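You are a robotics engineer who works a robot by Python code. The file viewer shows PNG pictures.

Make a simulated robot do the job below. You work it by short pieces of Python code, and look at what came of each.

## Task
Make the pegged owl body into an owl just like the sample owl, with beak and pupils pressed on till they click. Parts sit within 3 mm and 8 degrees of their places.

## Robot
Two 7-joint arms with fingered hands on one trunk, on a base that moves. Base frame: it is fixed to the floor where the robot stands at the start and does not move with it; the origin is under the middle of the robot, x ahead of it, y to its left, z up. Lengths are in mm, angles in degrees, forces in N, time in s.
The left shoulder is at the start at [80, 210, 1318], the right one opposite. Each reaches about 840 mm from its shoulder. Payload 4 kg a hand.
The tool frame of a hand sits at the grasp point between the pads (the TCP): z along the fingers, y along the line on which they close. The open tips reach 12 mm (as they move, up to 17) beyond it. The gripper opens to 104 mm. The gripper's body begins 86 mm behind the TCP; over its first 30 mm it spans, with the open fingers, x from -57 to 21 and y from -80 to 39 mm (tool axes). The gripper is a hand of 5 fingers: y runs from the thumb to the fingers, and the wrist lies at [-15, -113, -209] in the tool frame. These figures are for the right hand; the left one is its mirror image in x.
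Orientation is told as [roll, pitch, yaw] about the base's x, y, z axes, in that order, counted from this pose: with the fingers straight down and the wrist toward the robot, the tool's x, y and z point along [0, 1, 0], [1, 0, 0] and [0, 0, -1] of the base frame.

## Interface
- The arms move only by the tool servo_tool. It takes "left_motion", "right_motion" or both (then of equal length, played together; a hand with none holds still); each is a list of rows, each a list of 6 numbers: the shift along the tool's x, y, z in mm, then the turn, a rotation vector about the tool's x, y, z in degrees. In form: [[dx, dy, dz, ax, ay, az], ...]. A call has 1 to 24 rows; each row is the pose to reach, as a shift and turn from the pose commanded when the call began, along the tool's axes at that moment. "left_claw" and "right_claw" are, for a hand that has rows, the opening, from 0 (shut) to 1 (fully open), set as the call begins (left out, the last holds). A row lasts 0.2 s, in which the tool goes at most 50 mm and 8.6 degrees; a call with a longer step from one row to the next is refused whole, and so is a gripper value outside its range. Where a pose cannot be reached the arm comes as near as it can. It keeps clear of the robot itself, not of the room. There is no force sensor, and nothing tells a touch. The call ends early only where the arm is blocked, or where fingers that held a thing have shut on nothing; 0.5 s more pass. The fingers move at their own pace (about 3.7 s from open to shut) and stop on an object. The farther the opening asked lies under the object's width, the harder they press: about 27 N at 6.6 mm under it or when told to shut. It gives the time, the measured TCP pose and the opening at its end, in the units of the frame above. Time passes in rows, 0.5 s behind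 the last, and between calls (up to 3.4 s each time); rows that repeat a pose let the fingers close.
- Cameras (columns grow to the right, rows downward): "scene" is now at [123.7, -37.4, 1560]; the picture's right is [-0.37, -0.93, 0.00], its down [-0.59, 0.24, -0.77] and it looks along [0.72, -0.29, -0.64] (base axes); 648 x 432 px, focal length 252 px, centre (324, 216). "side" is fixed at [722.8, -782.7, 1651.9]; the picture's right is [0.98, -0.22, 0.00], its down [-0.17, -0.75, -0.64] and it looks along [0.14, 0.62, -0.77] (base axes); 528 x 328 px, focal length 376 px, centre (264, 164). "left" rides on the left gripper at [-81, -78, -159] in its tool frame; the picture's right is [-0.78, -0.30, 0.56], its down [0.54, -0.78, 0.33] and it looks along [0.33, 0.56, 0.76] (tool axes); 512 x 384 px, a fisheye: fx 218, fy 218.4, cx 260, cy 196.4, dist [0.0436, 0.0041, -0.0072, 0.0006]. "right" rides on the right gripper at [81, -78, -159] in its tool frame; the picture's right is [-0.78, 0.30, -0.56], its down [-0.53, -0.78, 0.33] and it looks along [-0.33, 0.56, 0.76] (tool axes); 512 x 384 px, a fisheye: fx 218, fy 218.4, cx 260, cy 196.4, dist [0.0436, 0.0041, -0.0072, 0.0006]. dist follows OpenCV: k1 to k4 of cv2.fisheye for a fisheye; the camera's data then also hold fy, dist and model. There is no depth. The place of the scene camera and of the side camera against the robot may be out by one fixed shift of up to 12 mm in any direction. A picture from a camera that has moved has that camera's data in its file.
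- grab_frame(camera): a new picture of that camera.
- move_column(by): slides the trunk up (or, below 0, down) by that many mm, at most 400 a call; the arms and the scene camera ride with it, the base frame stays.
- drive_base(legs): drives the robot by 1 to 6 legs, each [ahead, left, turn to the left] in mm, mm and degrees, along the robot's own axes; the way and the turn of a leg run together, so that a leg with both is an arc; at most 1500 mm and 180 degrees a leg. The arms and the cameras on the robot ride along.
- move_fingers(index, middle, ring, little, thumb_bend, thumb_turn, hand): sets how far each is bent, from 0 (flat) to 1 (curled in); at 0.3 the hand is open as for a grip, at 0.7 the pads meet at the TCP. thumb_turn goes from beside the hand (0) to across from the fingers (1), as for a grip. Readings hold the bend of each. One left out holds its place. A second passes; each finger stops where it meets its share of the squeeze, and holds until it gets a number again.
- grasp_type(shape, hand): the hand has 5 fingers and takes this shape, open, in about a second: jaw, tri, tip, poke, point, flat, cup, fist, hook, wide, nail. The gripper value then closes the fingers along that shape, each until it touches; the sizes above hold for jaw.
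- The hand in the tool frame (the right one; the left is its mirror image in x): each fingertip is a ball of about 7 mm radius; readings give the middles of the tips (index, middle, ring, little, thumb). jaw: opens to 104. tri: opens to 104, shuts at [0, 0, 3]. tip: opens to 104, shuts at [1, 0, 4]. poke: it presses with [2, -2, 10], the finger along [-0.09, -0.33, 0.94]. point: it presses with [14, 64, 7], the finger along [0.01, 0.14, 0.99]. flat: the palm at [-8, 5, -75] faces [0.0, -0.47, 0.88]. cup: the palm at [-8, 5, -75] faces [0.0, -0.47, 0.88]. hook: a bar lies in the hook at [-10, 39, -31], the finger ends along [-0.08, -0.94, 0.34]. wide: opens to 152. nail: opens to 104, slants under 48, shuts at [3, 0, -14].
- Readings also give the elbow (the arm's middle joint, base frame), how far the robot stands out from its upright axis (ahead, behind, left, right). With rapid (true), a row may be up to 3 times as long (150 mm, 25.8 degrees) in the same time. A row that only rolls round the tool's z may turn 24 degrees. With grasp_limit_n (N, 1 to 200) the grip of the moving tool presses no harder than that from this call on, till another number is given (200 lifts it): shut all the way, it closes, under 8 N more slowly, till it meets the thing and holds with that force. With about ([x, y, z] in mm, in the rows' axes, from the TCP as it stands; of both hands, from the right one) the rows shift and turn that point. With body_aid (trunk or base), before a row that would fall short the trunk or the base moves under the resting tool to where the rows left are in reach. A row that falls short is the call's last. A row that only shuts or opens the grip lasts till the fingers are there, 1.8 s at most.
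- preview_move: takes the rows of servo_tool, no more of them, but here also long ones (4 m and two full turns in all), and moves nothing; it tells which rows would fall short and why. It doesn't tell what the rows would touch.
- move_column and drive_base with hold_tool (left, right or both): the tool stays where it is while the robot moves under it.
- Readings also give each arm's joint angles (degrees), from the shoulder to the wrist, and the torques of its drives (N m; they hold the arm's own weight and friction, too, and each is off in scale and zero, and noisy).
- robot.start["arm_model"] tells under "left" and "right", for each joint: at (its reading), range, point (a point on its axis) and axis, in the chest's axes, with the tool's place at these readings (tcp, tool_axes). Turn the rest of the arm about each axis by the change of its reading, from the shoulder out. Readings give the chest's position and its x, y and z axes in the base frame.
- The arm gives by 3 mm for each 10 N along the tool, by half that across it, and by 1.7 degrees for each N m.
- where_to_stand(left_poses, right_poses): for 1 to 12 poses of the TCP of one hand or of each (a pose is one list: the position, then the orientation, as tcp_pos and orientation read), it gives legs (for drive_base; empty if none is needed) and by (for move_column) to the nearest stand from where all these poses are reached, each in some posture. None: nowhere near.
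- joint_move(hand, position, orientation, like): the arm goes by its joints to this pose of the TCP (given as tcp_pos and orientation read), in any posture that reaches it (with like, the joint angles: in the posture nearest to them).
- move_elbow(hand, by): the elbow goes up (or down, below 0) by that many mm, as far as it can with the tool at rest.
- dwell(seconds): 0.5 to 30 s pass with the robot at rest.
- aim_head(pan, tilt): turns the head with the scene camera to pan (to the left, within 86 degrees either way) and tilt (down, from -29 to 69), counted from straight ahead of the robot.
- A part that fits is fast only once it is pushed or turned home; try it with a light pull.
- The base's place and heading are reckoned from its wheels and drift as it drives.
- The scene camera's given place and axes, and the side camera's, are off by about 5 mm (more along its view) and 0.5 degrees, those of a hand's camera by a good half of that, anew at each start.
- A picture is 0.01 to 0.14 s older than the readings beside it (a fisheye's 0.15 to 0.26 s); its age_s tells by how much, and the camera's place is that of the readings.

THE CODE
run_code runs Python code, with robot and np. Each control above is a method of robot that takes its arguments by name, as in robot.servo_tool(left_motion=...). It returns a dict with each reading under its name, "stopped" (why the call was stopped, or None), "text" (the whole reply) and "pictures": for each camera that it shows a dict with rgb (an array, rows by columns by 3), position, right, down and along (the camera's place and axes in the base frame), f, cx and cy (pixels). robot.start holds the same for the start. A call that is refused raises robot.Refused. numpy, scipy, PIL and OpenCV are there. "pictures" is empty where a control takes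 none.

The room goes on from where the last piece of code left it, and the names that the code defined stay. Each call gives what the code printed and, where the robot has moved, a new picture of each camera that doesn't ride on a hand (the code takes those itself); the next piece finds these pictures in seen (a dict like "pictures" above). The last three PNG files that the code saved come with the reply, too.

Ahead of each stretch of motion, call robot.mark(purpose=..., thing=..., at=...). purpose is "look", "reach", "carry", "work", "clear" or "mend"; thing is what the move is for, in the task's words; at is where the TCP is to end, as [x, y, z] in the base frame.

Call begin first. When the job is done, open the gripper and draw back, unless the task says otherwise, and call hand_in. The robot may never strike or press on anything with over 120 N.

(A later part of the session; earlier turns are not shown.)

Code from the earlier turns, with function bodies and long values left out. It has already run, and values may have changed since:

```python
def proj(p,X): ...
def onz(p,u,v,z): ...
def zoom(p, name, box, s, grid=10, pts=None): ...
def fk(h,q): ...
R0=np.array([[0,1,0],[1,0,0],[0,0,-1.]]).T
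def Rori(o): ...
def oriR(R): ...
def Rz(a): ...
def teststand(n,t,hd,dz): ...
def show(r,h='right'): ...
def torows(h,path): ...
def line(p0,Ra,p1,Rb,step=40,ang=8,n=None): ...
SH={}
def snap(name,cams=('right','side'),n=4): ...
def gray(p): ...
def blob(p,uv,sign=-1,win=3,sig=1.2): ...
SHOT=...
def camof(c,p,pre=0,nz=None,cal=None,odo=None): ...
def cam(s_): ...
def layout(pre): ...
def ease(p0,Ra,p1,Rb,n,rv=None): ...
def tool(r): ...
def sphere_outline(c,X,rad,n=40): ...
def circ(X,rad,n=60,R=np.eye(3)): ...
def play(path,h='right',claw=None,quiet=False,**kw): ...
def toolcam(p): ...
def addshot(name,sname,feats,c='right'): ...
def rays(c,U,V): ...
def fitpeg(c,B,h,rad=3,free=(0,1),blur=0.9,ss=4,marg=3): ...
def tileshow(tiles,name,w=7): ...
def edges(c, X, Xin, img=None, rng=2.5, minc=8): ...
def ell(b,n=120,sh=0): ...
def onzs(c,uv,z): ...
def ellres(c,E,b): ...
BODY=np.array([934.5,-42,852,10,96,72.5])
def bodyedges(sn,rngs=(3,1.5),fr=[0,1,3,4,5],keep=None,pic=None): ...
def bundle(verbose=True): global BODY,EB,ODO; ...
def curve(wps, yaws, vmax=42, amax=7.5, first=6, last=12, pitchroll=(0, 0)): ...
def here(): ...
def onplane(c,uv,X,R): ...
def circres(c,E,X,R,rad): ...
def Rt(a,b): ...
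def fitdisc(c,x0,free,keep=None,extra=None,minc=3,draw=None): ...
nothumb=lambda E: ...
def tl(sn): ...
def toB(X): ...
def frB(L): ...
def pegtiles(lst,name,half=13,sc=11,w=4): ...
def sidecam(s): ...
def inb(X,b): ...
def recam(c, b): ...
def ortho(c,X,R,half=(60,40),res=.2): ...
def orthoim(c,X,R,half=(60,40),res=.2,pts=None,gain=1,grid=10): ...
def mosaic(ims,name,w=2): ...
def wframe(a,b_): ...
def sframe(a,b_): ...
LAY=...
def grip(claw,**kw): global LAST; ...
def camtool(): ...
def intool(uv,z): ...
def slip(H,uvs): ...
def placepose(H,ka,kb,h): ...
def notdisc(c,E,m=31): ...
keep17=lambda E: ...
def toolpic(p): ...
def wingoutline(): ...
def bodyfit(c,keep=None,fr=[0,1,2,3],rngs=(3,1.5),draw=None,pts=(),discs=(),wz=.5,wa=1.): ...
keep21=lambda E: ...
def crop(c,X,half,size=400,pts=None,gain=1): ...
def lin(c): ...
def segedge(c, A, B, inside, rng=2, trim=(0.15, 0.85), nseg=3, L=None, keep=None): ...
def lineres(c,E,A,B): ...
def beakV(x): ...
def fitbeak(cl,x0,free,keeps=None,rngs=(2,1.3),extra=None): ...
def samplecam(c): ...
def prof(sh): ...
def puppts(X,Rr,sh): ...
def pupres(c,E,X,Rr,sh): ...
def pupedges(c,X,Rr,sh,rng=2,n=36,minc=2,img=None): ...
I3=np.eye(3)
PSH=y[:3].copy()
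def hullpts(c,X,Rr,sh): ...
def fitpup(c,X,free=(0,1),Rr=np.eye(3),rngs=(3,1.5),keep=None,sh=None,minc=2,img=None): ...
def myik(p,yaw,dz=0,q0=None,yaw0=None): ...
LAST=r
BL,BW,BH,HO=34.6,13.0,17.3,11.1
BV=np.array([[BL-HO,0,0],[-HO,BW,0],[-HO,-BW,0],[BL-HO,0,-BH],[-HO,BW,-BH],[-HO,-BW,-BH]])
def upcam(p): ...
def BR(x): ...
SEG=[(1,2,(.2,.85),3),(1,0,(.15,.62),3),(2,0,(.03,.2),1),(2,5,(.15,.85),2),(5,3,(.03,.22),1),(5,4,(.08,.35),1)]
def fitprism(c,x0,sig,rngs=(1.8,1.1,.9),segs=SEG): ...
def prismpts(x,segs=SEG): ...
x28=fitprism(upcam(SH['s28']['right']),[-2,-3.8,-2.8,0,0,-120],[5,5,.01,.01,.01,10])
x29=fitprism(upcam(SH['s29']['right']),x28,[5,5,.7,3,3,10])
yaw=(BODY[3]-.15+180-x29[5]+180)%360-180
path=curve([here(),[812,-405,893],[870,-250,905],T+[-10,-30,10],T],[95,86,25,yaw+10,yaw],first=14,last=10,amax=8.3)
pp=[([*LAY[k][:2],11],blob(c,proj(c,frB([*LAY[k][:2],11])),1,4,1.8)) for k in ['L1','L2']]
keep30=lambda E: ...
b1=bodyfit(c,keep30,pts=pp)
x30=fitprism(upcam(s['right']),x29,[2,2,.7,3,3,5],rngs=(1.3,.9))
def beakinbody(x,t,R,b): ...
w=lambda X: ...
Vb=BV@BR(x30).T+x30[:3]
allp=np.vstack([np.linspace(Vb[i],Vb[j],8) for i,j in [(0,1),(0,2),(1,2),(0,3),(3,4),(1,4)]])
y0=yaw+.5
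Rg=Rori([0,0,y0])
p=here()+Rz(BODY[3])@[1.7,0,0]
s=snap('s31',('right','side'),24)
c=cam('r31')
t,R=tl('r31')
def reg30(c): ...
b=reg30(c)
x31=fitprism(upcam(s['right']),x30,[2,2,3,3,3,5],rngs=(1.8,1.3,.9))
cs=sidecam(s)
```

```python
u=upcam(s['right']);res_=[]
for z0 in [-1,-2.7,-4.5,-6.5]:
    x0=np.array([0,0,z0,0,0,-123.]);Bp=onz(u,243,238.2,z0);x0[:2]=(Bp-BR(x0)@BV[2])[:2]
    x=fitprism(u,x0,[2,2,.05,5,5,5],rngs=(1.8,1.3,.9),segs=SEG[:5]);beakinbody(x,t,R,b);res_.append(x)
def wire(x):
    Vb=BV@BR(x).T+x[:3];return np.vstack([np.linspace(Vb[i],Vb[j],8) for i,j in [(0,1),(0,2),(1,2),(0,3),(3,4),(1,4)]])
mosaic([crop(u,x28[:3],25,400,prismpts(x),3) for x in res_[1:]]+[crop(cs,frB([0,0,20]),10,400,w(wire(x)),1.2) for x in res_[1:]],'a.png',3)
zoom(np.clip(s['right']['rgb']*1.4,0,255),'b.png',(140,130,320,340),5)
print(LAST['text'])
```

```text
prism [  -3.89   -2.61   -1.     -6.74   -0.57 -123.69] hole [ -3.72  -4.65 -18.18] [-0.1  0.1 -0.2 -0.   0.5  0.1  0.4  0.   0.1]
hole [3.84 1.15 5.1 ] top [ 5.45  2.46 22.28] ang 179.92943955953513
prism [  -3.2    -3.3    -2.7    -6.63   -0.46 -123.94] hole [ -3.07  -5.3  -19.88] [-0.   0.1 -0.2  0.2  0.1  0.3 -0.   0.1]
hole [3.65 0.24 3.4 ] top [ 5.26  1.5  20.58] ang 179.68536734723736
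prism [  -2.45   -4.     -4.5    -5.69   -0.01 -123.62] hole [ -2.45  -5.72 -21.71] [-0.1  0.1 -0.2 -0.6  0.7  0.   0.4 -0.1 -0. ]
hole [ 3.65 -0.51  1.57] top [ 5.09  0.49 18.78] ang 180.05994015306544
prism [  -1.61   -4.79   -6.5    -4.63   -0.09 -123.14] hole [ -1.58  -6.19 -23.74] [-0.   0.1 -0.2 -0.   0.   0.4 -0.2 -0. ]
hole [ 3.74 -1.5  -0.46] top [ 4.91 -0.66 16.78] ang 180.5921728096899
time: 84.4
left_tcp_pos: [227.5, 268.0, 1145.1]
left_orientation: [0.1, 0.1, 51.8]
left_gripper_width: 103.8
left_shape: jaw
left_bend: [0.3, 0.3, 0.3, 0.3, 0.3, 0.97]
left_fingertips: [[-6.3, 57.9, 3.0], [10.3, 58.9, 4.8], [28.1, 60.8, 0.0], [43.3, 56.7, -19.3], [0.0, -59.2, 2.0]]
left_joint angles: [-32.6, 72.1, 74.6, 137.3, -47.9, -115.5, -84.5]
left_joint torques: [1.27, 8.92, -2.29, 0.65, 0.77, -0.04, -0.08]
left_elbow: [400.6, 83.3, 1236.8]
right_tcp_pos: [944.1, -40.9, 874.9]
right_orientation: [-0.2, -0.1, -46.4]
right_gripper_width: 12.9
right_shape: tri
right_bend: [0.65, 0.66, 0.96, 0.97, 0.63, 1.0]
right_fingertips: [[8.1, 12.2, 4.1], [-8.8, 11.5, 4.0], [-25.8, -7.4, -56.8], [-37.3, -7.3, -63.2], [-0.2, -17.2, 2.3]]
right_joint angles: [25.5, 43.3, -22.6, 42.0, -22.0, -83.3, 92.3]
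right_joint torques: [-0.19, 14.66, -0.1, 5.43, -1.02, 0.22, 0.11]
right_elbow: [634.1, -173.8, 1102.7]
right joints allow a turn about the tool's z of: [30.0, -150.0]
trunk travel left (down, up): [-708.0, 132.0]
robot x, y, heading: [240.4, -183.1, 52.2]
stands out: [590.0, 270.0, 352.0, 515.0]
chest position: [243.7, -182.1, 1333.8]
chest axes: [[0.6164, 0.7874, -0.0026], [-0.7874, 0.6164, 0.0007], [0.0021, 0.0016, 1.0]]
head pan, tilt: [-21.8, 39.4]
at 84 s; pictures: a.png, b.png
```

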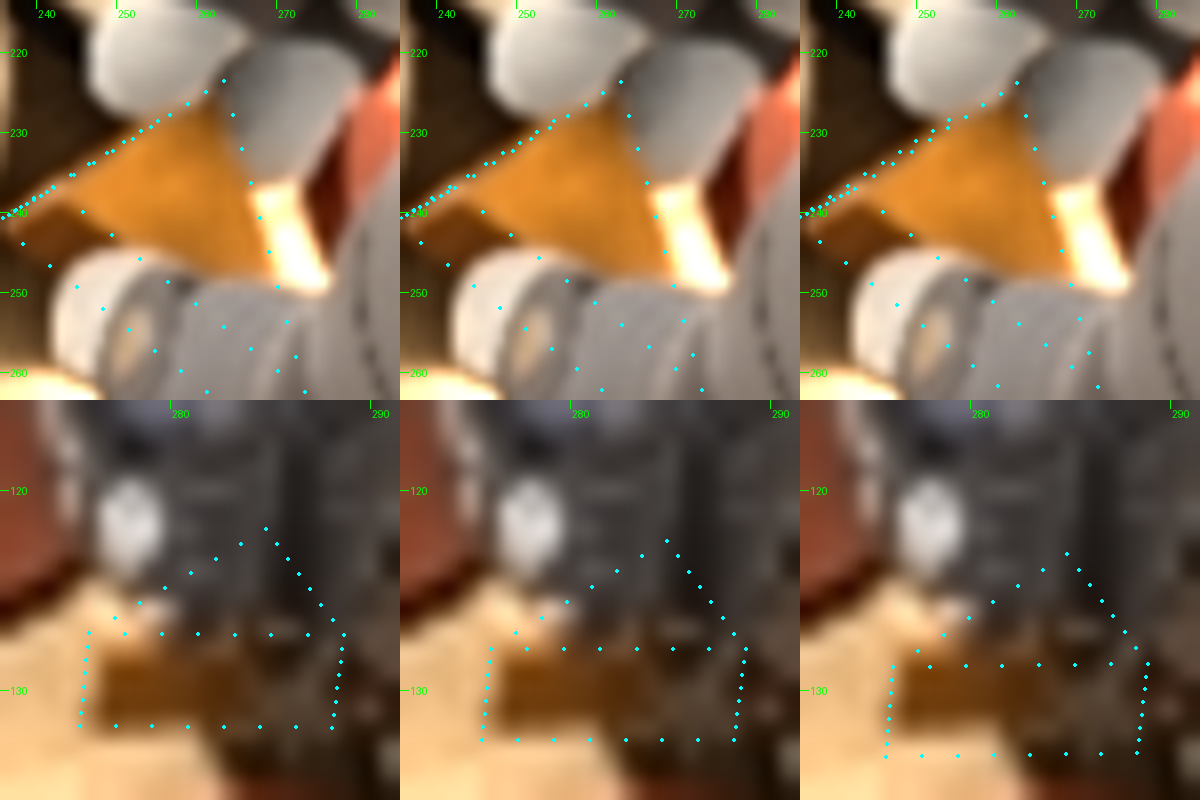

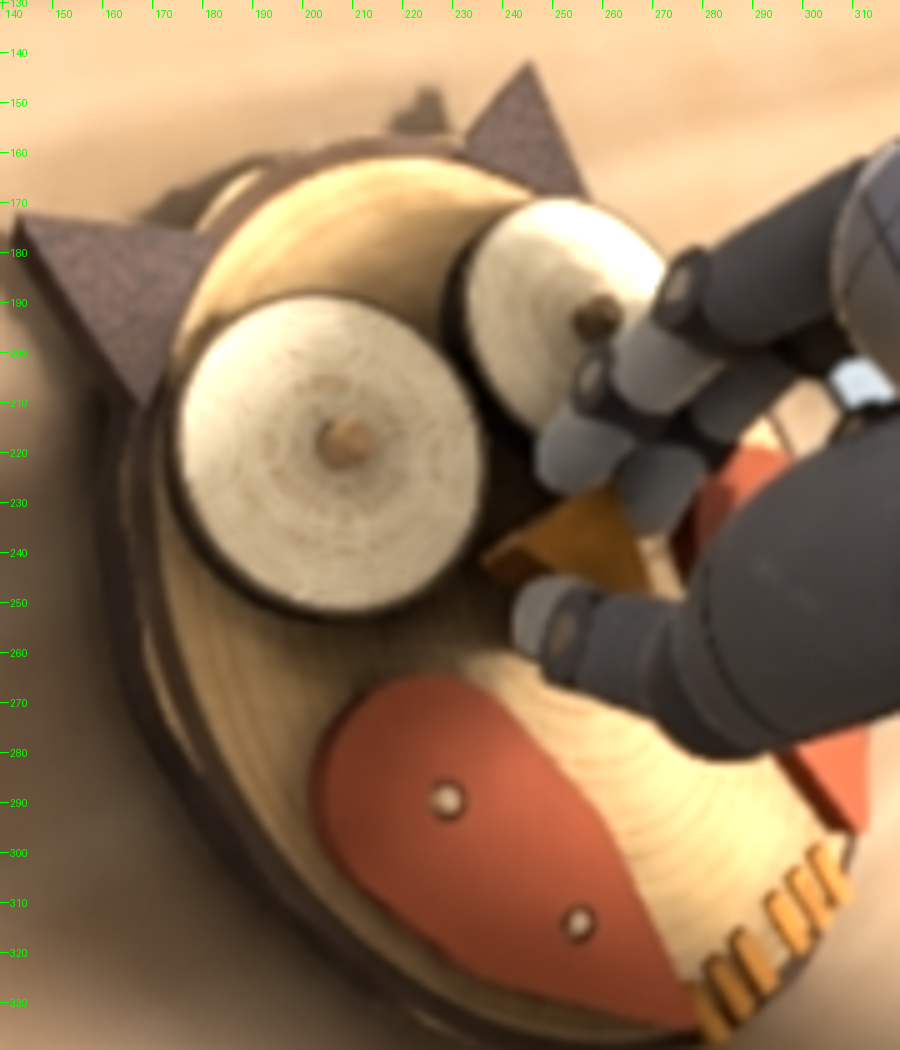

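```python
G=np.array([782.3,-266.6,839.0])
p0=here()
path=curve([p0,p0+[0,0,24],[925,-70,908],[795,-245,885],G+[0,0,24],G],[y0,y0,-38,2,5,5],first=8,last=5)
pv=robot.preview_move(right_motion=torows('right',path))['text'];print(len(path),pv)
if 'every row' in pv:
    robot.mark(purpose='clear',thing='beak',at=[944,-40,900])
    grip(0.2)
    s=snap('s32',('right','side'),12)
    robot.mark(purpose='reach',thing='first pupil',at=[782,-268,840])
    r=play(path,claw=0.35)
    s=snap('s33',('right','side'),16);SHOT['r33']=('right',s['right'],0);c=cam('r33');t,R=tl('r33');print(t,oriR(R))
    zoom(s['right'],'a.png',(200,170,320,300),6);zoom(s['side'],'c.png',(235,95,335,165),10)
    zoom(np.clip(SH['s32']['right']['rgb']*1.4,0,255),'b.png',(140,130,320,340),4)
```

```text
13 every row is in reach
right fingertips at the last pose, as now bent (base frame): [[794.0, -259.0, 835.0], [795.0, -276.0, 835.0], [777.0, -293.0, 896.0], [777.0, -305.0, 902.0], [765.0, -269.0, 836.0]]
t 85.6 stopped None | tcp [944.5, -40.6, 875.4] [-0.1, -0.1, -46.3] w 20.9 | cmd [944.93 -39.24 875.7 ] [  0.     0.   -46.05]
  tips [[8.4, 18.1, 4.1], [-9.4, 16.8, 4.0], [-25.8, -7.4, -56.8], [-37.3, -7.3, -63.2], [0.4, -18.7, 3.2]] bend [0.61, 0.62, 0.96, 0.97, 0.62, 1.0]
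  q [25.5, 43.3, -22.6, 42.0, -22.0, -83.3, 92.3] tau [-0.09, 13.71, 0.06, 5.18, -0.92, -0.01, 0.08] elbow [634.1, -173.8, 1102.7] chest [243.7, -182.0, 1333.8]
t 88.7 stopped None | tcp [782.8, -267.9, 840.3] [-0.2, -0.2, 4.7] w 35.4 | cmd [ 782.3 -266.6  839. ] [0. 0. 5.]
  tips [[10.0, 25.9, 3.7], [-9.2, 25.9, 4.3], [-25.0, -6.6, -56.2], [-36.3, -8.1, -62.2], [0.4, -26.8, 3.2]] bend [0.55, 0.56, 0.95, 0.96, 0.56, 1.0]
  q [67.2, -12.4, -3.5, 99.6, 11.7, -51.8, -21.2] tau [-0.3, 2.29, -0.47, 4.7, -0.11, 0.5, 0.08] elbow [375.3, -230.8, 1044.8] chest [241.9, -183.3, 1332.4]
[ 783.31 -267.37  839.93] [-0.19 -0.13  4.76]
at 89 s; pictures: scene, side, a.png, c.png, b.png
```

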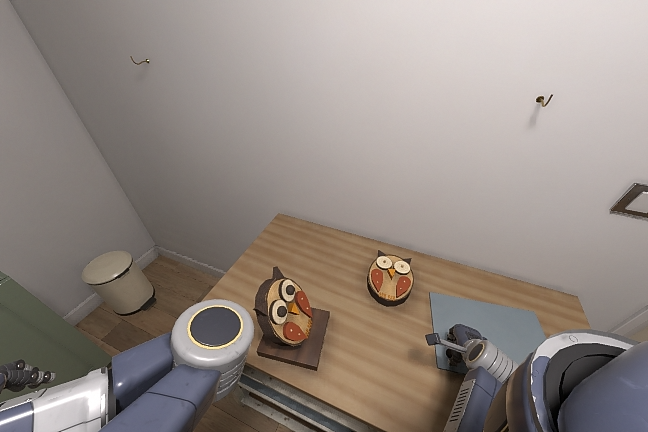

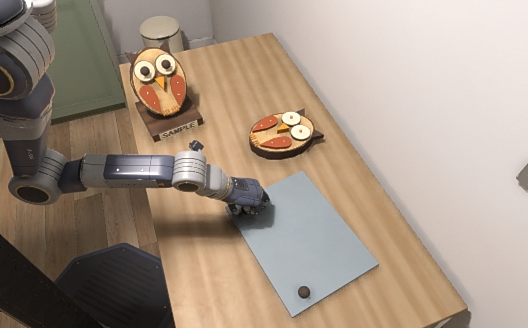

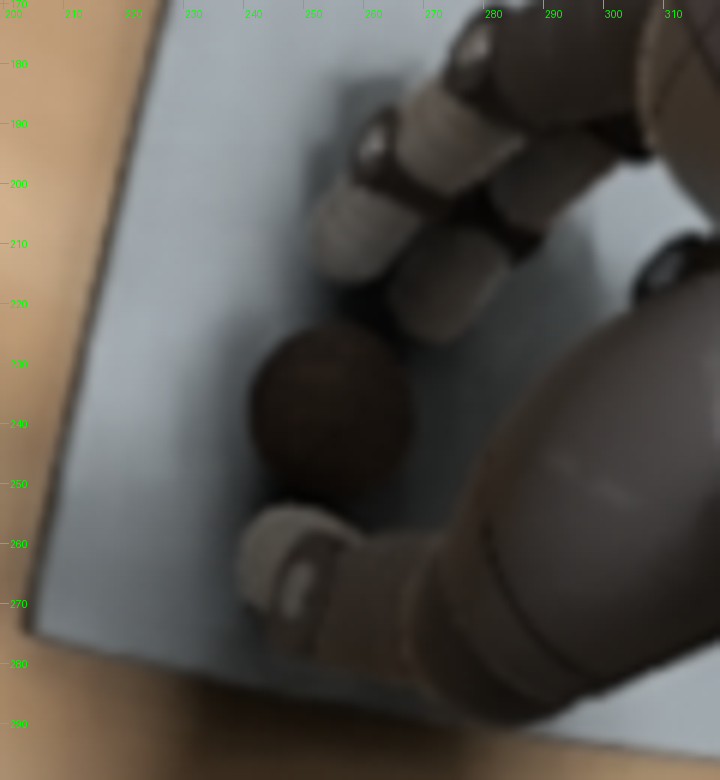

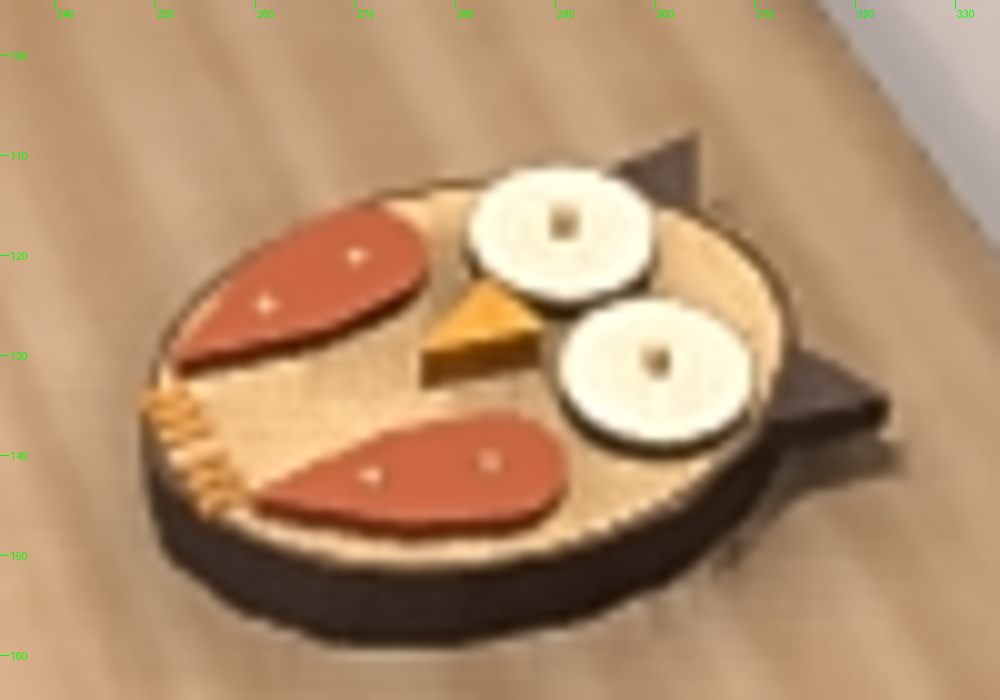

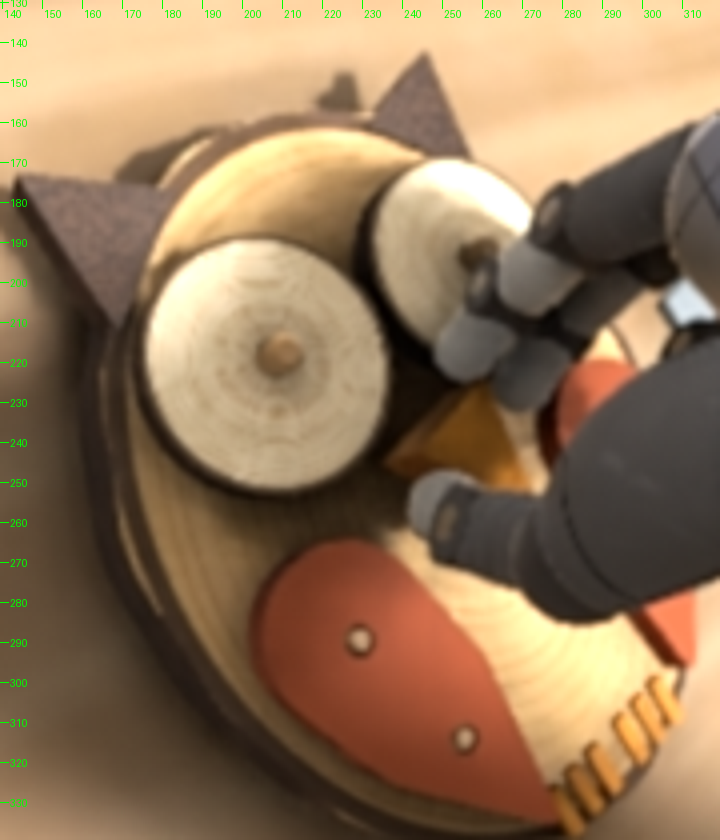

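```python
cs=sidecam(SH['s33']);bodyfit(cs,fr=[0,1,3],rngs=(1.5,1),keep=lambda E:notdisc(cs,E)&(E[:,1]>135)|((E[:,0]>301)&(E[:,1]<128)))
FULL=[(1,2,(.2,.8),3),(1,0,(.15,.75),3),(2,0,(.2,.75),3),(3,4,(.2,.8),3),(0,3,(.2,.8),1)]
for z in [17.5,19.5,21.5]:
    x=fitprism(cs,[*frB([5,0,z]),0,0,BODY[3]+192],[3,3,.01,.01,.01,20],rngs=(1.5,1,.8),segs=FULL);print(toB(x[:3]),x[5]-BODY[3])
SHOT['r32']=('right',SH['s32']['right'],0);c32=recam(cam('r32'),reg30(cam('r32')))
mosaic([orthoim(c32,frB([5.3,0,19.5]),Rz(BODY[3]),(35,25),.12,gain=2),orthoim(cs,frB([5.3,0,19.5]),Rz(BODY[3]),(35,25),.12),orthoim(recam(cam('r31'),reg30(cam('r31'))),frB([5.3,0,19.5]),Rz(BODY[3]),(35,25),.12,gain=2),orthoim(sidecam(SH['s32']),frB([5.3,0,19.5]),Rz(BODY[3]),(35,25),.12,gain=1.5)],'a.png')
c=cam('r33');X=fitpup(c,[781,-268,826.4],minc=1.2);print(R.T@(X-t))
```

```text
body [936.6  -43.03 851.49  10.02  94.82  72.66] 52 0.089 []
prism [940.55 -40.81 868.99   0.     0.   201.86] hole [940.55 -40.81 851.69] [ 0.1 -0.  -0.   0.2 -0.   0.   0.1  0.2 -0.  -0.1  0.1 -0.1]
[ 4.64  1.64 17.5 ] 191.81276497632913
prism [939.99 -42.7  870.99   0.     0.   201.7 ] hole [939.99 -42.7  853.69] [ 0.1 -0.   0.  -0.2  0.   0.   0.1  0.1 -0.  -0.1  0.1 -0.1]
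[ 3.76 -0.12 19.5 ] 191.64986445797626
prism [939.41 -44.58 872.99   0.     0.   201.92] hole [939.41 -44.58 855.69] [ 0.  -0.1  0.  -0.2  0.   0.   0.   0.1 -0.  -0.1  0.1 -0.1]
[ 2.86 -1.86 21.5 ] 191.87638824763175
body [934.84 -43.91 851.58   9.8   94.82  72.66] 47 0.068 [array([ 0.3 , -0.07]), array([-0.07, -0.02])]
body [933.66 -42.7  852.53   9.76  94.82  72.66] 48 0.069 [array([ 0.34, -0.19]), array([-0.02, -0.05])]
pup [ 782.88 -269.18  826.4 ] 25 0.18
[-1.73 -0.61 13.54]
at 89 s; pictures: a.png
```

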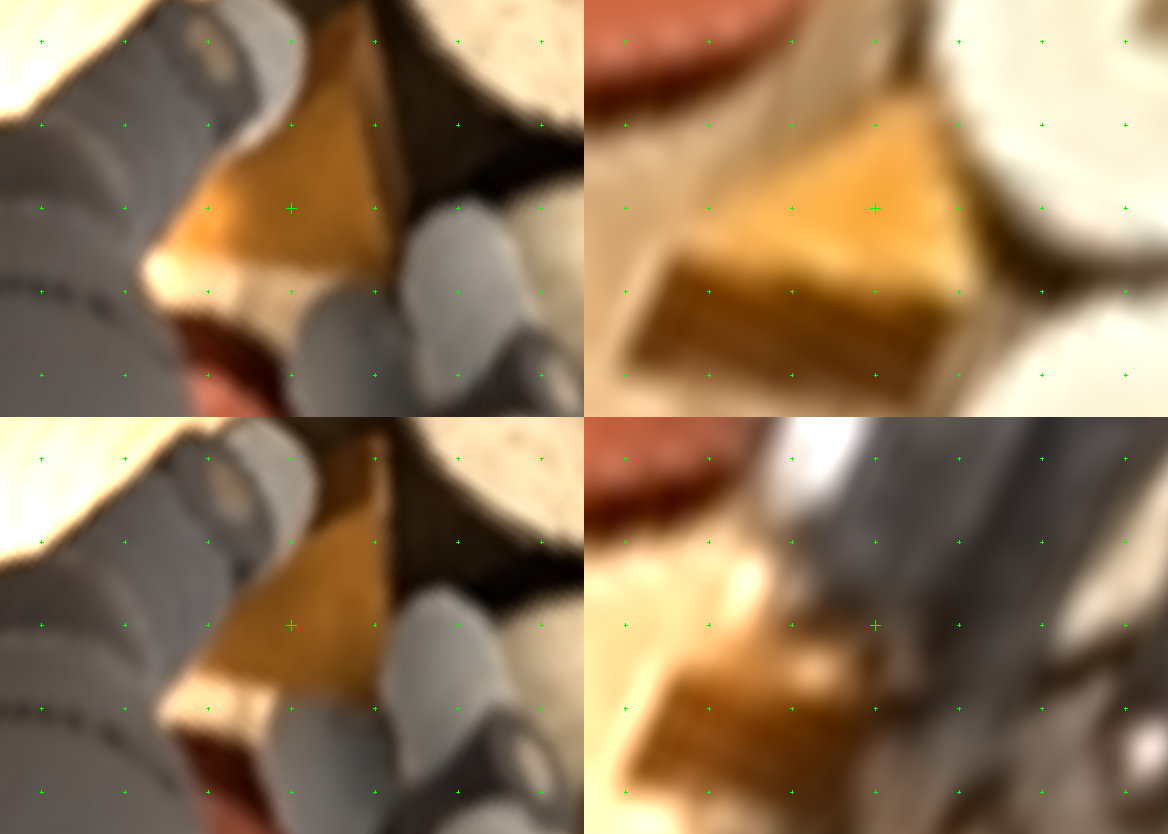

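```python
Rg=Rori([0,0,5])
grip(0,grasp_limit_n=5)
s=snap('s34',('right',),16)
if LAST['right_gripper_width']>15:
    robot.mark(purpose='carry',thing='first pupil',at=[975,-5,878])
    p=here();r=play([(p+[0,0,z],Rg) for z in [2,7,14,22]])
    s=snap('s35',('right','side'),16)
mosaic([zoom(np.clip(SH[k]['right']['rgb']*1.8,0,255),'/tmp/t.jpg',(225,195,285,275),7) for k in ['s33','s34','s35'] if k in SH],'a.png',3)
```

```text
t 90.2 stopped None | tcp [783.2, -267.8, 840.6] [-0.2, -0.3, 4.7] w 15.6 | cmd [ 782.3 -266.6  839. ] [0. 0. 5.]
  tips [[9.0, 13.9, 5.3], [-8.9, 13.5, 3.7], [-25.9, -7.4, -59.8], [-35.6, -8.3, -66.0], [-0.1, -20.1, 3.1]] bend [0.63, 0.65, 0.98, 0.99, 0.62, 1.0]
  q [67.2, -12.4, -3.5, 99.6, 11.7, -51.8, -21.2] tau [-0.09, 1.19, -0.2, 4.72, -0.03, 0.55, -0.02] elbow [375.3, -230.8, 1044.8] chest [242.0, -183.3, 1332.4]
t 91.4 stopped None | tcp [781.1, -267.3, 861.8] [-0.3, 0.1, 4.7] w 16.5 | cmd [ 782.3 -266.6  861. ] [0. 0. 5.]
  tips [[9.2, 14.8, 3.9], [-8.9, 13.5, 3.7], [-24.1, -6.2, -64.2], [-36.0, -5.5, -68.7], [-0.1, -20.1, 3.1]] bend [0.64, 0.65, 1.0, 1.0, 0.62, 1.0]
  q [66.9, -12.3, -3.4, 103.8, 10.9, -56.1, -19.9] tau [-0.4, 3.34, -0.3, 6.1, 0.16, 0.77, 0.07] elbow [375.3, -230.8, 1044.8] chest [244.1, -183.3, 1331.7]
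at 91 s; pictures: scene, side, a.png
```

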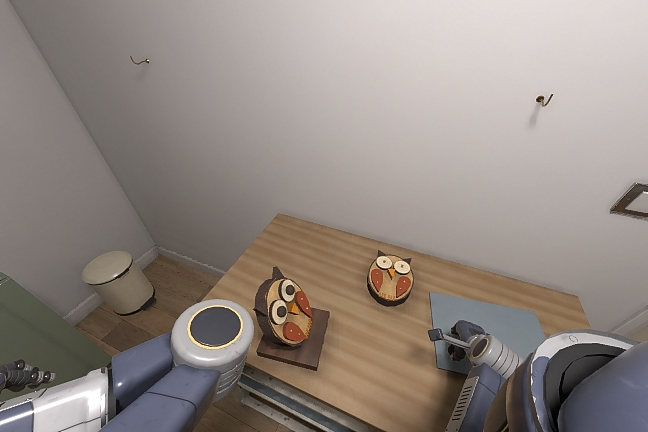

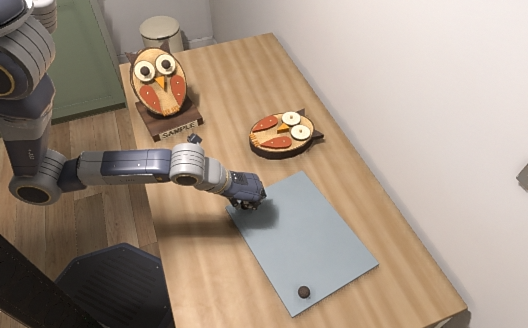

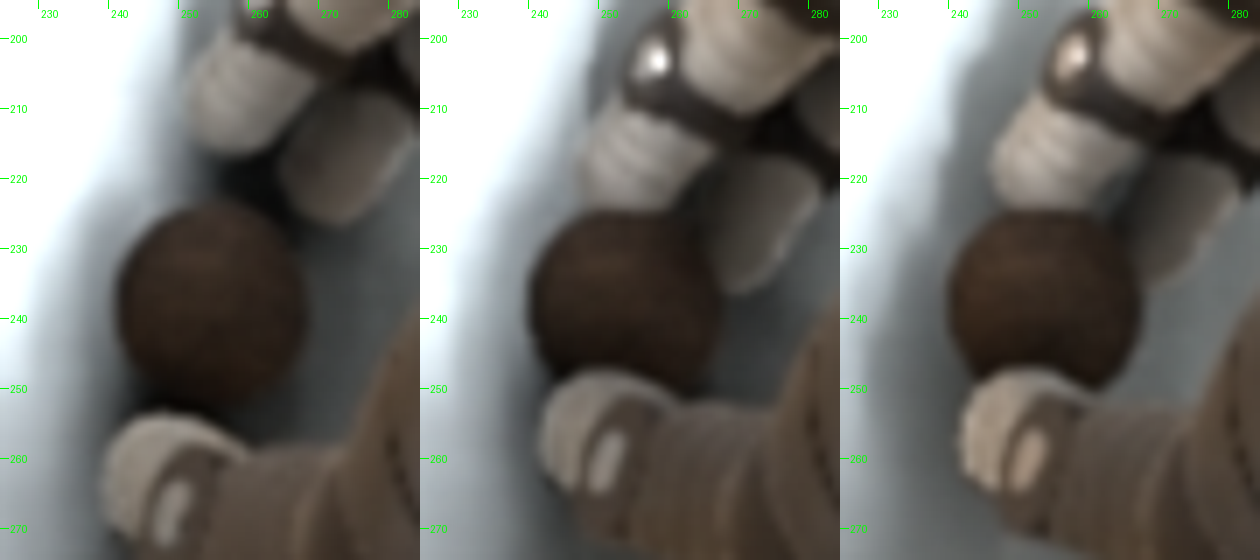

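```python
def pkeep(E):
    a=np.degrees(np.arctan2(E[:,3],E[:,2]))%360; return ((a>135)&(a<245))|(a<45)
PI={k:fitpup(upcam(SH[k]['right']),[-1.6,0,-13.6],keep=pkeep,minc=1.2,rngs=(2,1.2)) for k in ['s34','s35']}
yp=12.;Rg=Rori([0,0,yp]);T=frB([44.1,31.1,24])-Rz(yp)@PI['s35']+[0,1.2,0];print(T)
path=curve([here(),here()+[18,25,28],T+[-35,-45,16],T],[5,5,yp,yp],first=12,last=6)
pv=robot.preview_move(right_motion=torows('right',path))['text'];print(len(path),pv)
if 'every row' in pv:
    r=play(path)
    s=snap('s36',('right','side'),24);SHOT['r36']=('right',s['right'],0);c=cam('r36');t,R=tl('r36');print(t,oriR(R))
    zoom(s['right'],'a.png',(140,170,320,384),5);zoom(s['side'],'c.png',(245,80,335,160),10)
```

```text
pup [ -1.    -0.75 -13.6 ] 16 0.08
pup [ -0.64  -0.64 -13.6 ] 16 0.13
[974.76  -2.97 889.09]
12 every row is in reach
right fingertips at the last pose, as now bent (base frame): [[988.0, 8.0, 885.0], [991.0, -10.0, 885.0], [974.0, -30.0, 953.0], [977.0, -41.0, 958.0], [955.0, -8.0, 886.0]]
t 94.3 stopped None | tcp [976.2, -4.6, 889.6] [0.0, 0.1, 12.0] w 16.6 | cmd [974.76  -2.97 889.09] [ 0.  0. 12.]
  tips [[9.2, 14.8, 3.9], [-8.9, 13.3, 3.9], [-25.0, -4.5, -63.6], [-37.0, -6.8, -68.5], [-0.1, -20.1, 3.1]] bend [0.64, 0.65, 1.0, 1.0, 0.62, 1.0]
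  q [37.4, 37.4, -24.6, 54.6, -1.6, -55.6, 27.7] tau [0.13, 13.01, 0.78, 6.34, -0.5, 0.84, 0.09] elbow [621.0, -218.1, 1084.6] chest [245.4, -182.2, 1332.3]
[975.22  -3.31 889.66] [ 0.1   0.   11.87]
at 94 s; pictures: scene, side, a.png, c.png
```

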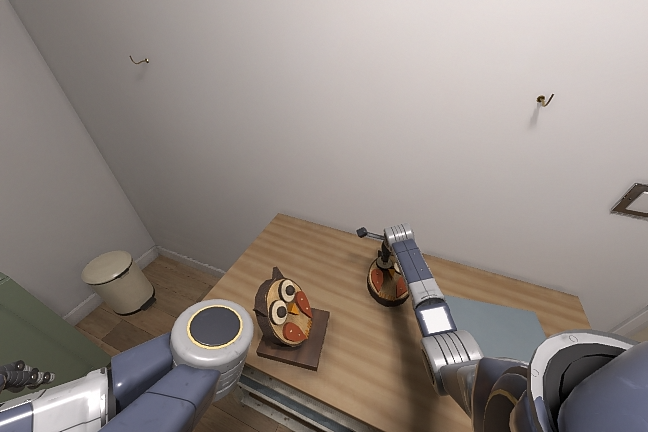

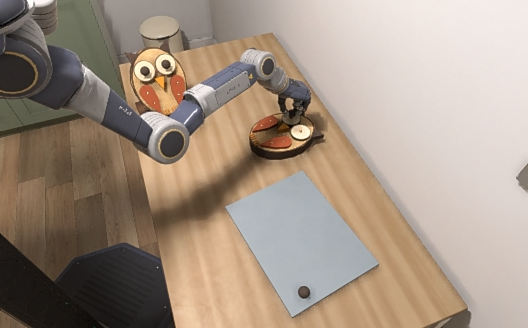

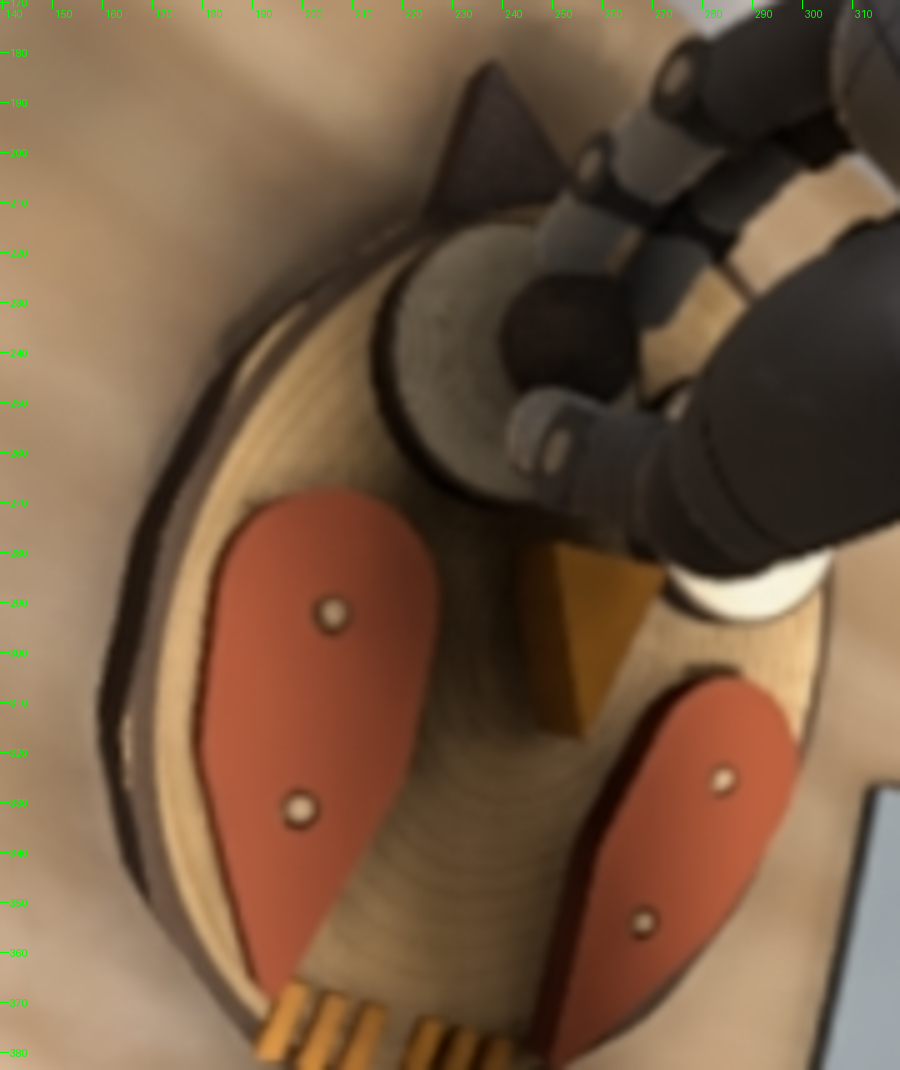

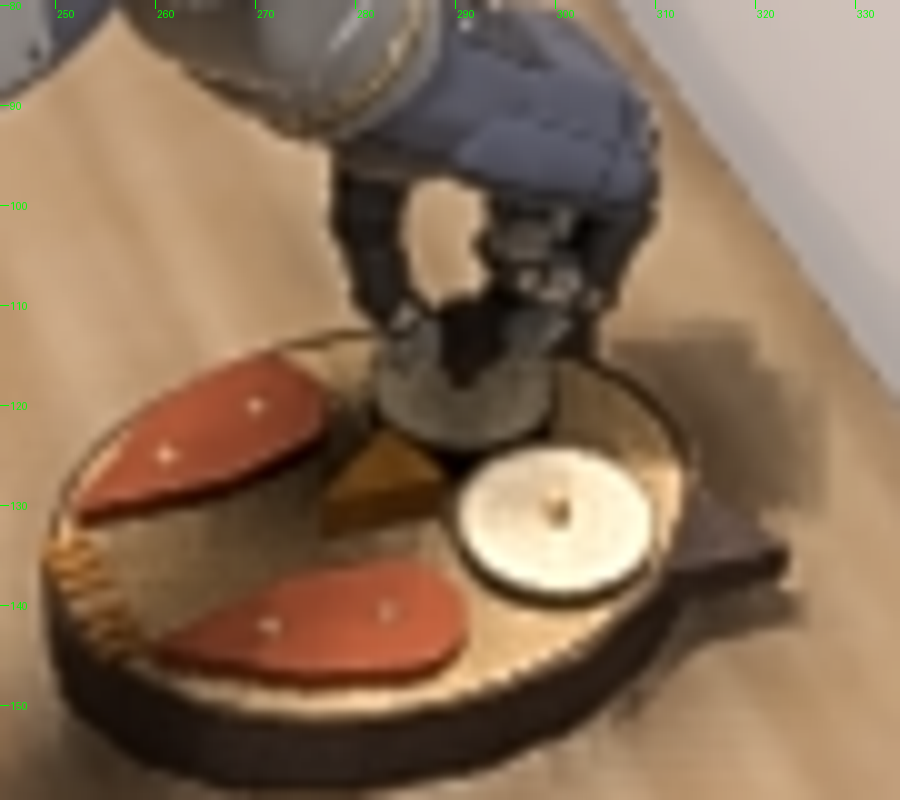

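```python
def pegpts(c,ks=('L1','L2','R1','R2')): return [([*LAY[k][:2],11],blob(c,proj(c,frB([*LAY[k][:2],11])),1,4,1.8)) for k in ks]
def reg36(c,draw=None): return bodyfit(c,lambda E:notdisc(c,E)&((E[:,0]<222)|((E[:,0]>295)&(E[:,1]>285)&(E[:,1]<312))),pts=pegpts(c),draw=draw)
b=reg36(c,'b.png')
x1=fitdisc(recam(c,b),[*frB([44.3,31.3,10.1]),0,0,27.42],[0,1],keep=lambda E:E[:,0]<243,minc=2);print('disc',toB(x1[0][:3]))
def pupinbody(s,t,R,b,zs=(-13.6,),X0=(-.8,-.6)):
    for z in zs:
        X=fitpup(upcam(s['right']),[*X0,z],keep=pkeep,minc=1.2,rngs=(2,1.2));L=inb(t+R@R0.T@X,b);print('   in body',L)
    return X,L
X,L=pupinbody(s,t,R,b,(-13,-14.2,-13.6))
c36=recam(c,b);cs=sidecam(s)
for z in [17.5,19.5,21.5]:
    x=fitprism(c36,[*frB([4,0,z]),0,0,BODY[3]+192],[3,3,.01,5,5,20],rngs=(2,1.2,.9),segs=[(1,2,(.3,.85),3),(1,0,(.3,.8),3),(2,0,(.2,.8),3),(3,5,(.15,.7),3),(0,3,(.2,.8),1)]);print(toB(x[:3]),x[5]-BODY[3])
    if z==19.5: xk=x
mosaic([crop(c36,frB(L),25,400,hullpts(c36,frB(L),I3,PSH),2.5),crop(cs,frB(L),12,400,hullpts(cs,frB(L),I3,PSH),2),crop(c36,xk[:3],30,400,prismpts(xk),2)],'a.png',3)
```

```text
body [936.1  -42.03 852.68   9.99  94.82  72.66] 38 0.094 [array([0.18, 0.13]), array([ 0.06, -0.4 ]), array([ 0.58, -0.09]), array([ 0.66, -0.16])]
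disc [44.16 31.44 10.1 ]
pup [ -1.06  -0.14 -13.  ] 15 0.12
   in body [44.19 31.19 23.97]
pup [ -0.58  -0.65 -14.2 ] 15 0.11
   in body [44.69 30.7  22.77]
pup [ -0.83  -0.4  -13.6 ] 15 0.1
   in body [44.43 30.93 23.37]
prism [940.42 -43.06 868.99  -5.28   2.81 200.04] hole [939.58 -44.65 851.78] [ 0.3  0.1 -0.  -0.1  0.   0.1 -0.2  0.1  0.2 -0.   0.1 -0.1  0.5]
[ 4.12 -0.55 17.5 ] 189.98946794557156
prism [939.71 -42.02 870.99  -4.45   1.25 200.68] hole [939.33 -43.36 853.74] [ 0.1  0.  -0.1 -0.2 -0.1 -0.  -0.2 -0.   0.1 -0.1  0.1 -0.1  0.3]
[ 3.61  0.6  19.5 ] 190.63295417302956
prism [938.97 -41.1  872.99  -3.08  -0.82 201.43] hole [939.22 -42.03 855.71] [-0.  -0.  -0.1 -0.5 -0.2 -0.1 -0.2 -0.1 -0.  -0.2  0.  -0.1  0.2]
[ 3.03  1.64 21.5 ] 191.38088850145866
at 94 s; pictures: b.png, a.png
```

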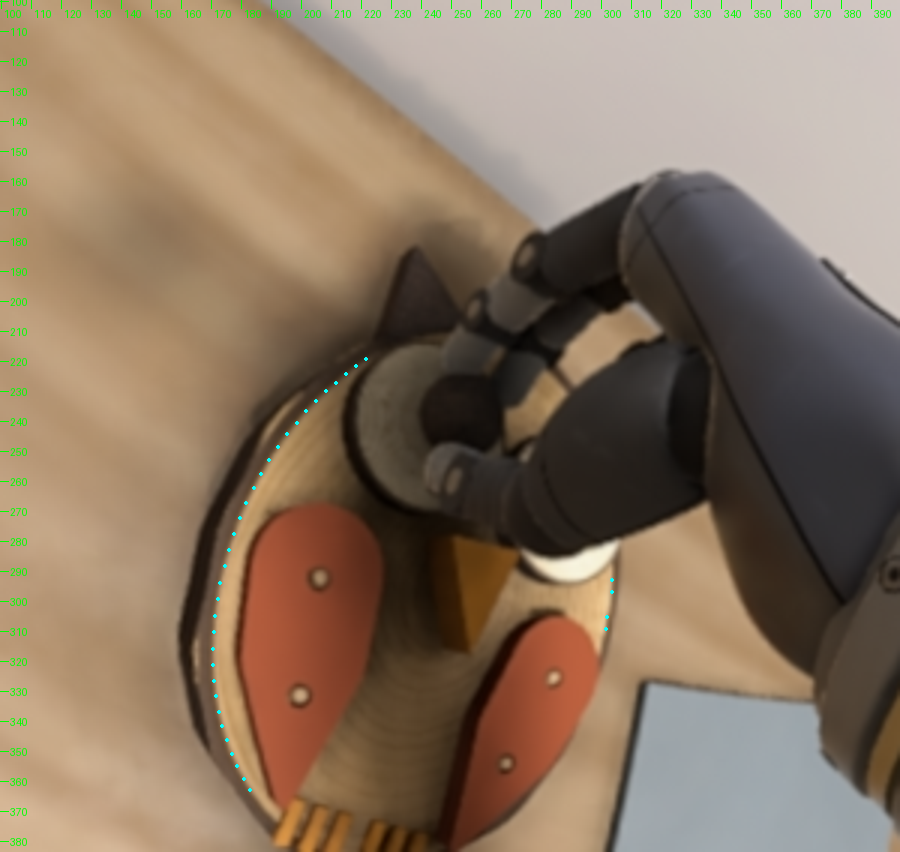

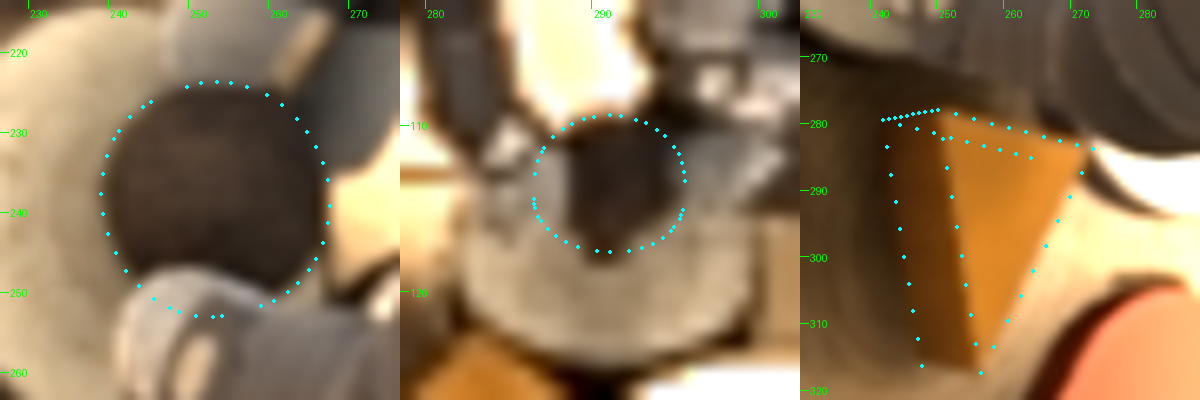

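```python
p=here()+Rz(BODY[3])@[-.3,.2,0]
r=play([(p-[0,0,z],Rg) for z in [2,4.5,6.5,8.5,10.5,12]])
s=snap('s37',('right','side'),24);SHOT['r37']=('right',s['right'],0);c=cam('r37');t,R=tl('r37');print(t,oriR(R))
b=reg36(c);X,L=pupinbody(s,t,R,b,(-12,-13.6));c37=recam(c,b);cs=sidecam(s)
mosaic([crop(upcam(SH['s36']['right']),X,25,400,None,2.5),crop(upcam(s['right']),X,25,400,None,2.5),crop(cs,frB(L),12,400,hullpts(cs,frB(L),I3,PSH),2)],'a.png',3)
```

```text
t 96.0 stopped None | tcp [973.9, -3.6, 878.1] [0.0, 0.0, 12.0] w 14.7 | cmd [974.43  -2.82 877.09] [ 0.  0. 12.]
  tips [[9.3, 14.8, 5.2], [-8.6, 13.1, 5.1], [-25.0, -4.5, -63.6], [-37.0, -6.8, -68.5], [0.3, -19.0, 3.4]] bend [0.63, 0.64, 1.0, 1.0, 0.62, 1.0]
  q [37.1, 37.0, -24.6, 53.0, -2.0, -53.6, 28.2] tau [-0.72, 12.62, 0.44, 5.58, -0.28, 0.58, 0.1] elbow [618.3, -220.1, 1084.4] chest [244.9, -182.5, 1332.4]
[973.85  -4.3  876.93] [ 0.13 -0.   11.89]
body [935.34 -43.38 851.62  10.01  94.82  72.66] 37 0.062 [array([0.07, 0.06]), array([ 0.11, -0.52]), array([ 0.71, -0.12]), array([0.59, 0.07])]
pup [ -1.53   0.14 -12.  ] 15 0.1
   in body [43.17 31.92 13.31]
pup [ -0.82  -0.56 -13.6 ] 15 0.17
   in body [43.91 31.24 11.71]
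at 96 s; pictures: scene, side, a.png
```

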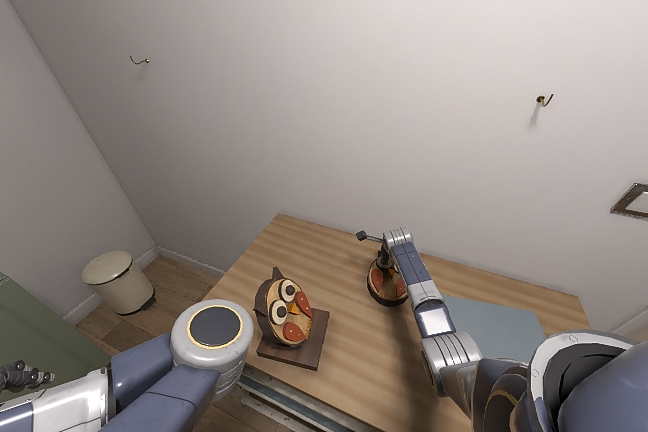

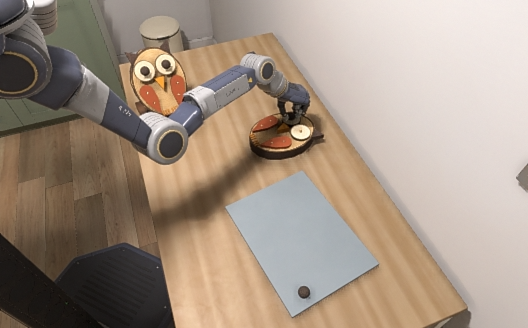

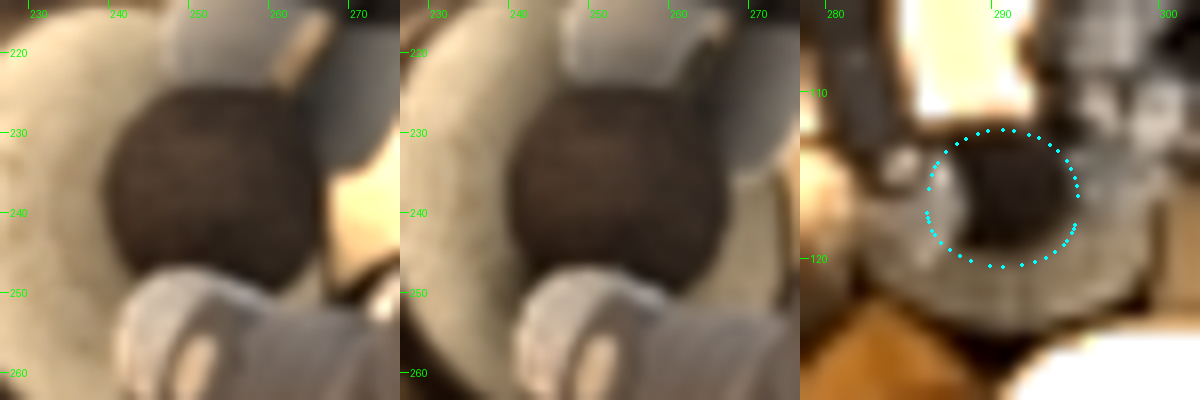

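```python
G=np.array([861.3,-505.0,839.0]);p0=here()
path=curve([p0,p0+[0,0,24],[966,-45,912],[872,-470,888],G+[0,0,24],G],[yp,yp,10,-3,-5,-5],first=8,last=5,vmax=46)
pv=robot.preview_move(right_motion=torows('right',path))['text'];print(len(path),pv)
if 'every row' in pv:
    robot.mark(purpose='clear',thing='first pupil',at=[974,-3,902])
    grip(0.35)
    s=snap('s38',('right','side'),16)
    robot.mark(purpose='reach',thing='second pupil',at=[861,-506,840])
    r=play(path)
    s=snap('s39',('right','side','scene'),16);SHOT['r39']=('right',s['right'],0);c=cam('r39');t,R=tl('r39');print(t,oriR(R))
    zoom(s['right'],'a.png',(200,170,320,300),5);zoom(s['side'],'c.png',(235,95,335,165),10)
    zoom(np.clip(SH['s38']['right']['rgb']*1.4,0,255),'b.png',(150,160,320,340),4)
    X=fitpup(upcam(s['right']),[-.8,-.6,-13.6],minc=1.2)
```

```text
17 every row is in reach
right fingertips at the last pose, as now bent (base frame): [[877.0, -498.0, 834.0], [874.0, -516.0, 834.0], [854.0, -531.0, 903.0], [852.0, -542.0, 908.0], [842.0, -504.0, 836.0]]
t 97.5 stopped None | tcp [974.9, -3.6, 876.7] [0.0, 0.0, 12.0] w 37.6 | cmd [974.43  -2.82 877.09] [ 0.  0. 12.]
  tips [[9.4, 26.1, 4.8], [-9.5, 25.3, 4.3], [-25.1, -6.4, -57.4], [-37.0, -8.5, -62.9], [-0.2, -26.7, 2.7]] bend [0.56, 0.56, 0.96, 0.97, 0.56, 1.0]
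  q [37.1, 36.9, -24.6, 52.9, -2.0, -53.6, 28.2] tau [-0.32, 13.8, 0.6, 6.22, -0.4, 0.79, 0.07] elbow [618.3, -220.1, 1084.4] chest [245.2, -182.3, 1332.3]
t 101.5 stopped None | tcp [861.6, -504.9, 839.8] [-0.1, 0.0, -5.2] w 37.5 | cmd [ 861.3 -505.   839. ] [ 0.  0. -5.]
  tips [[9.4, 26.1, 4.8], [-9.5, 25.3, 4.3], [-24.8, -7.1, -55.2], [-35.8, -7.7, -62.1], [-0.2, -26.7, 2.7]] bend [0.56, 0.56, 0.95, 0.96, 0.56, 1.0]
  q [89.6, 20.8, 6.3, 66.4, 23.6, -59.1, -46.2] tau [-0.53, 10.45, -0.64, 5.49, 0.35, 0.51, 0.1] elbow [525.8, -303.2, 1044.2] chest [243.6, -184.0, 1332.1]
[ 860.45 -504.45  839.55] [-0.12 -0.13 -5.09]
pup [  1.79  -1.49 -13.6 ] 30 0.24
at 101 s; pictures: scene, side, a.png, c.png, b.png
```

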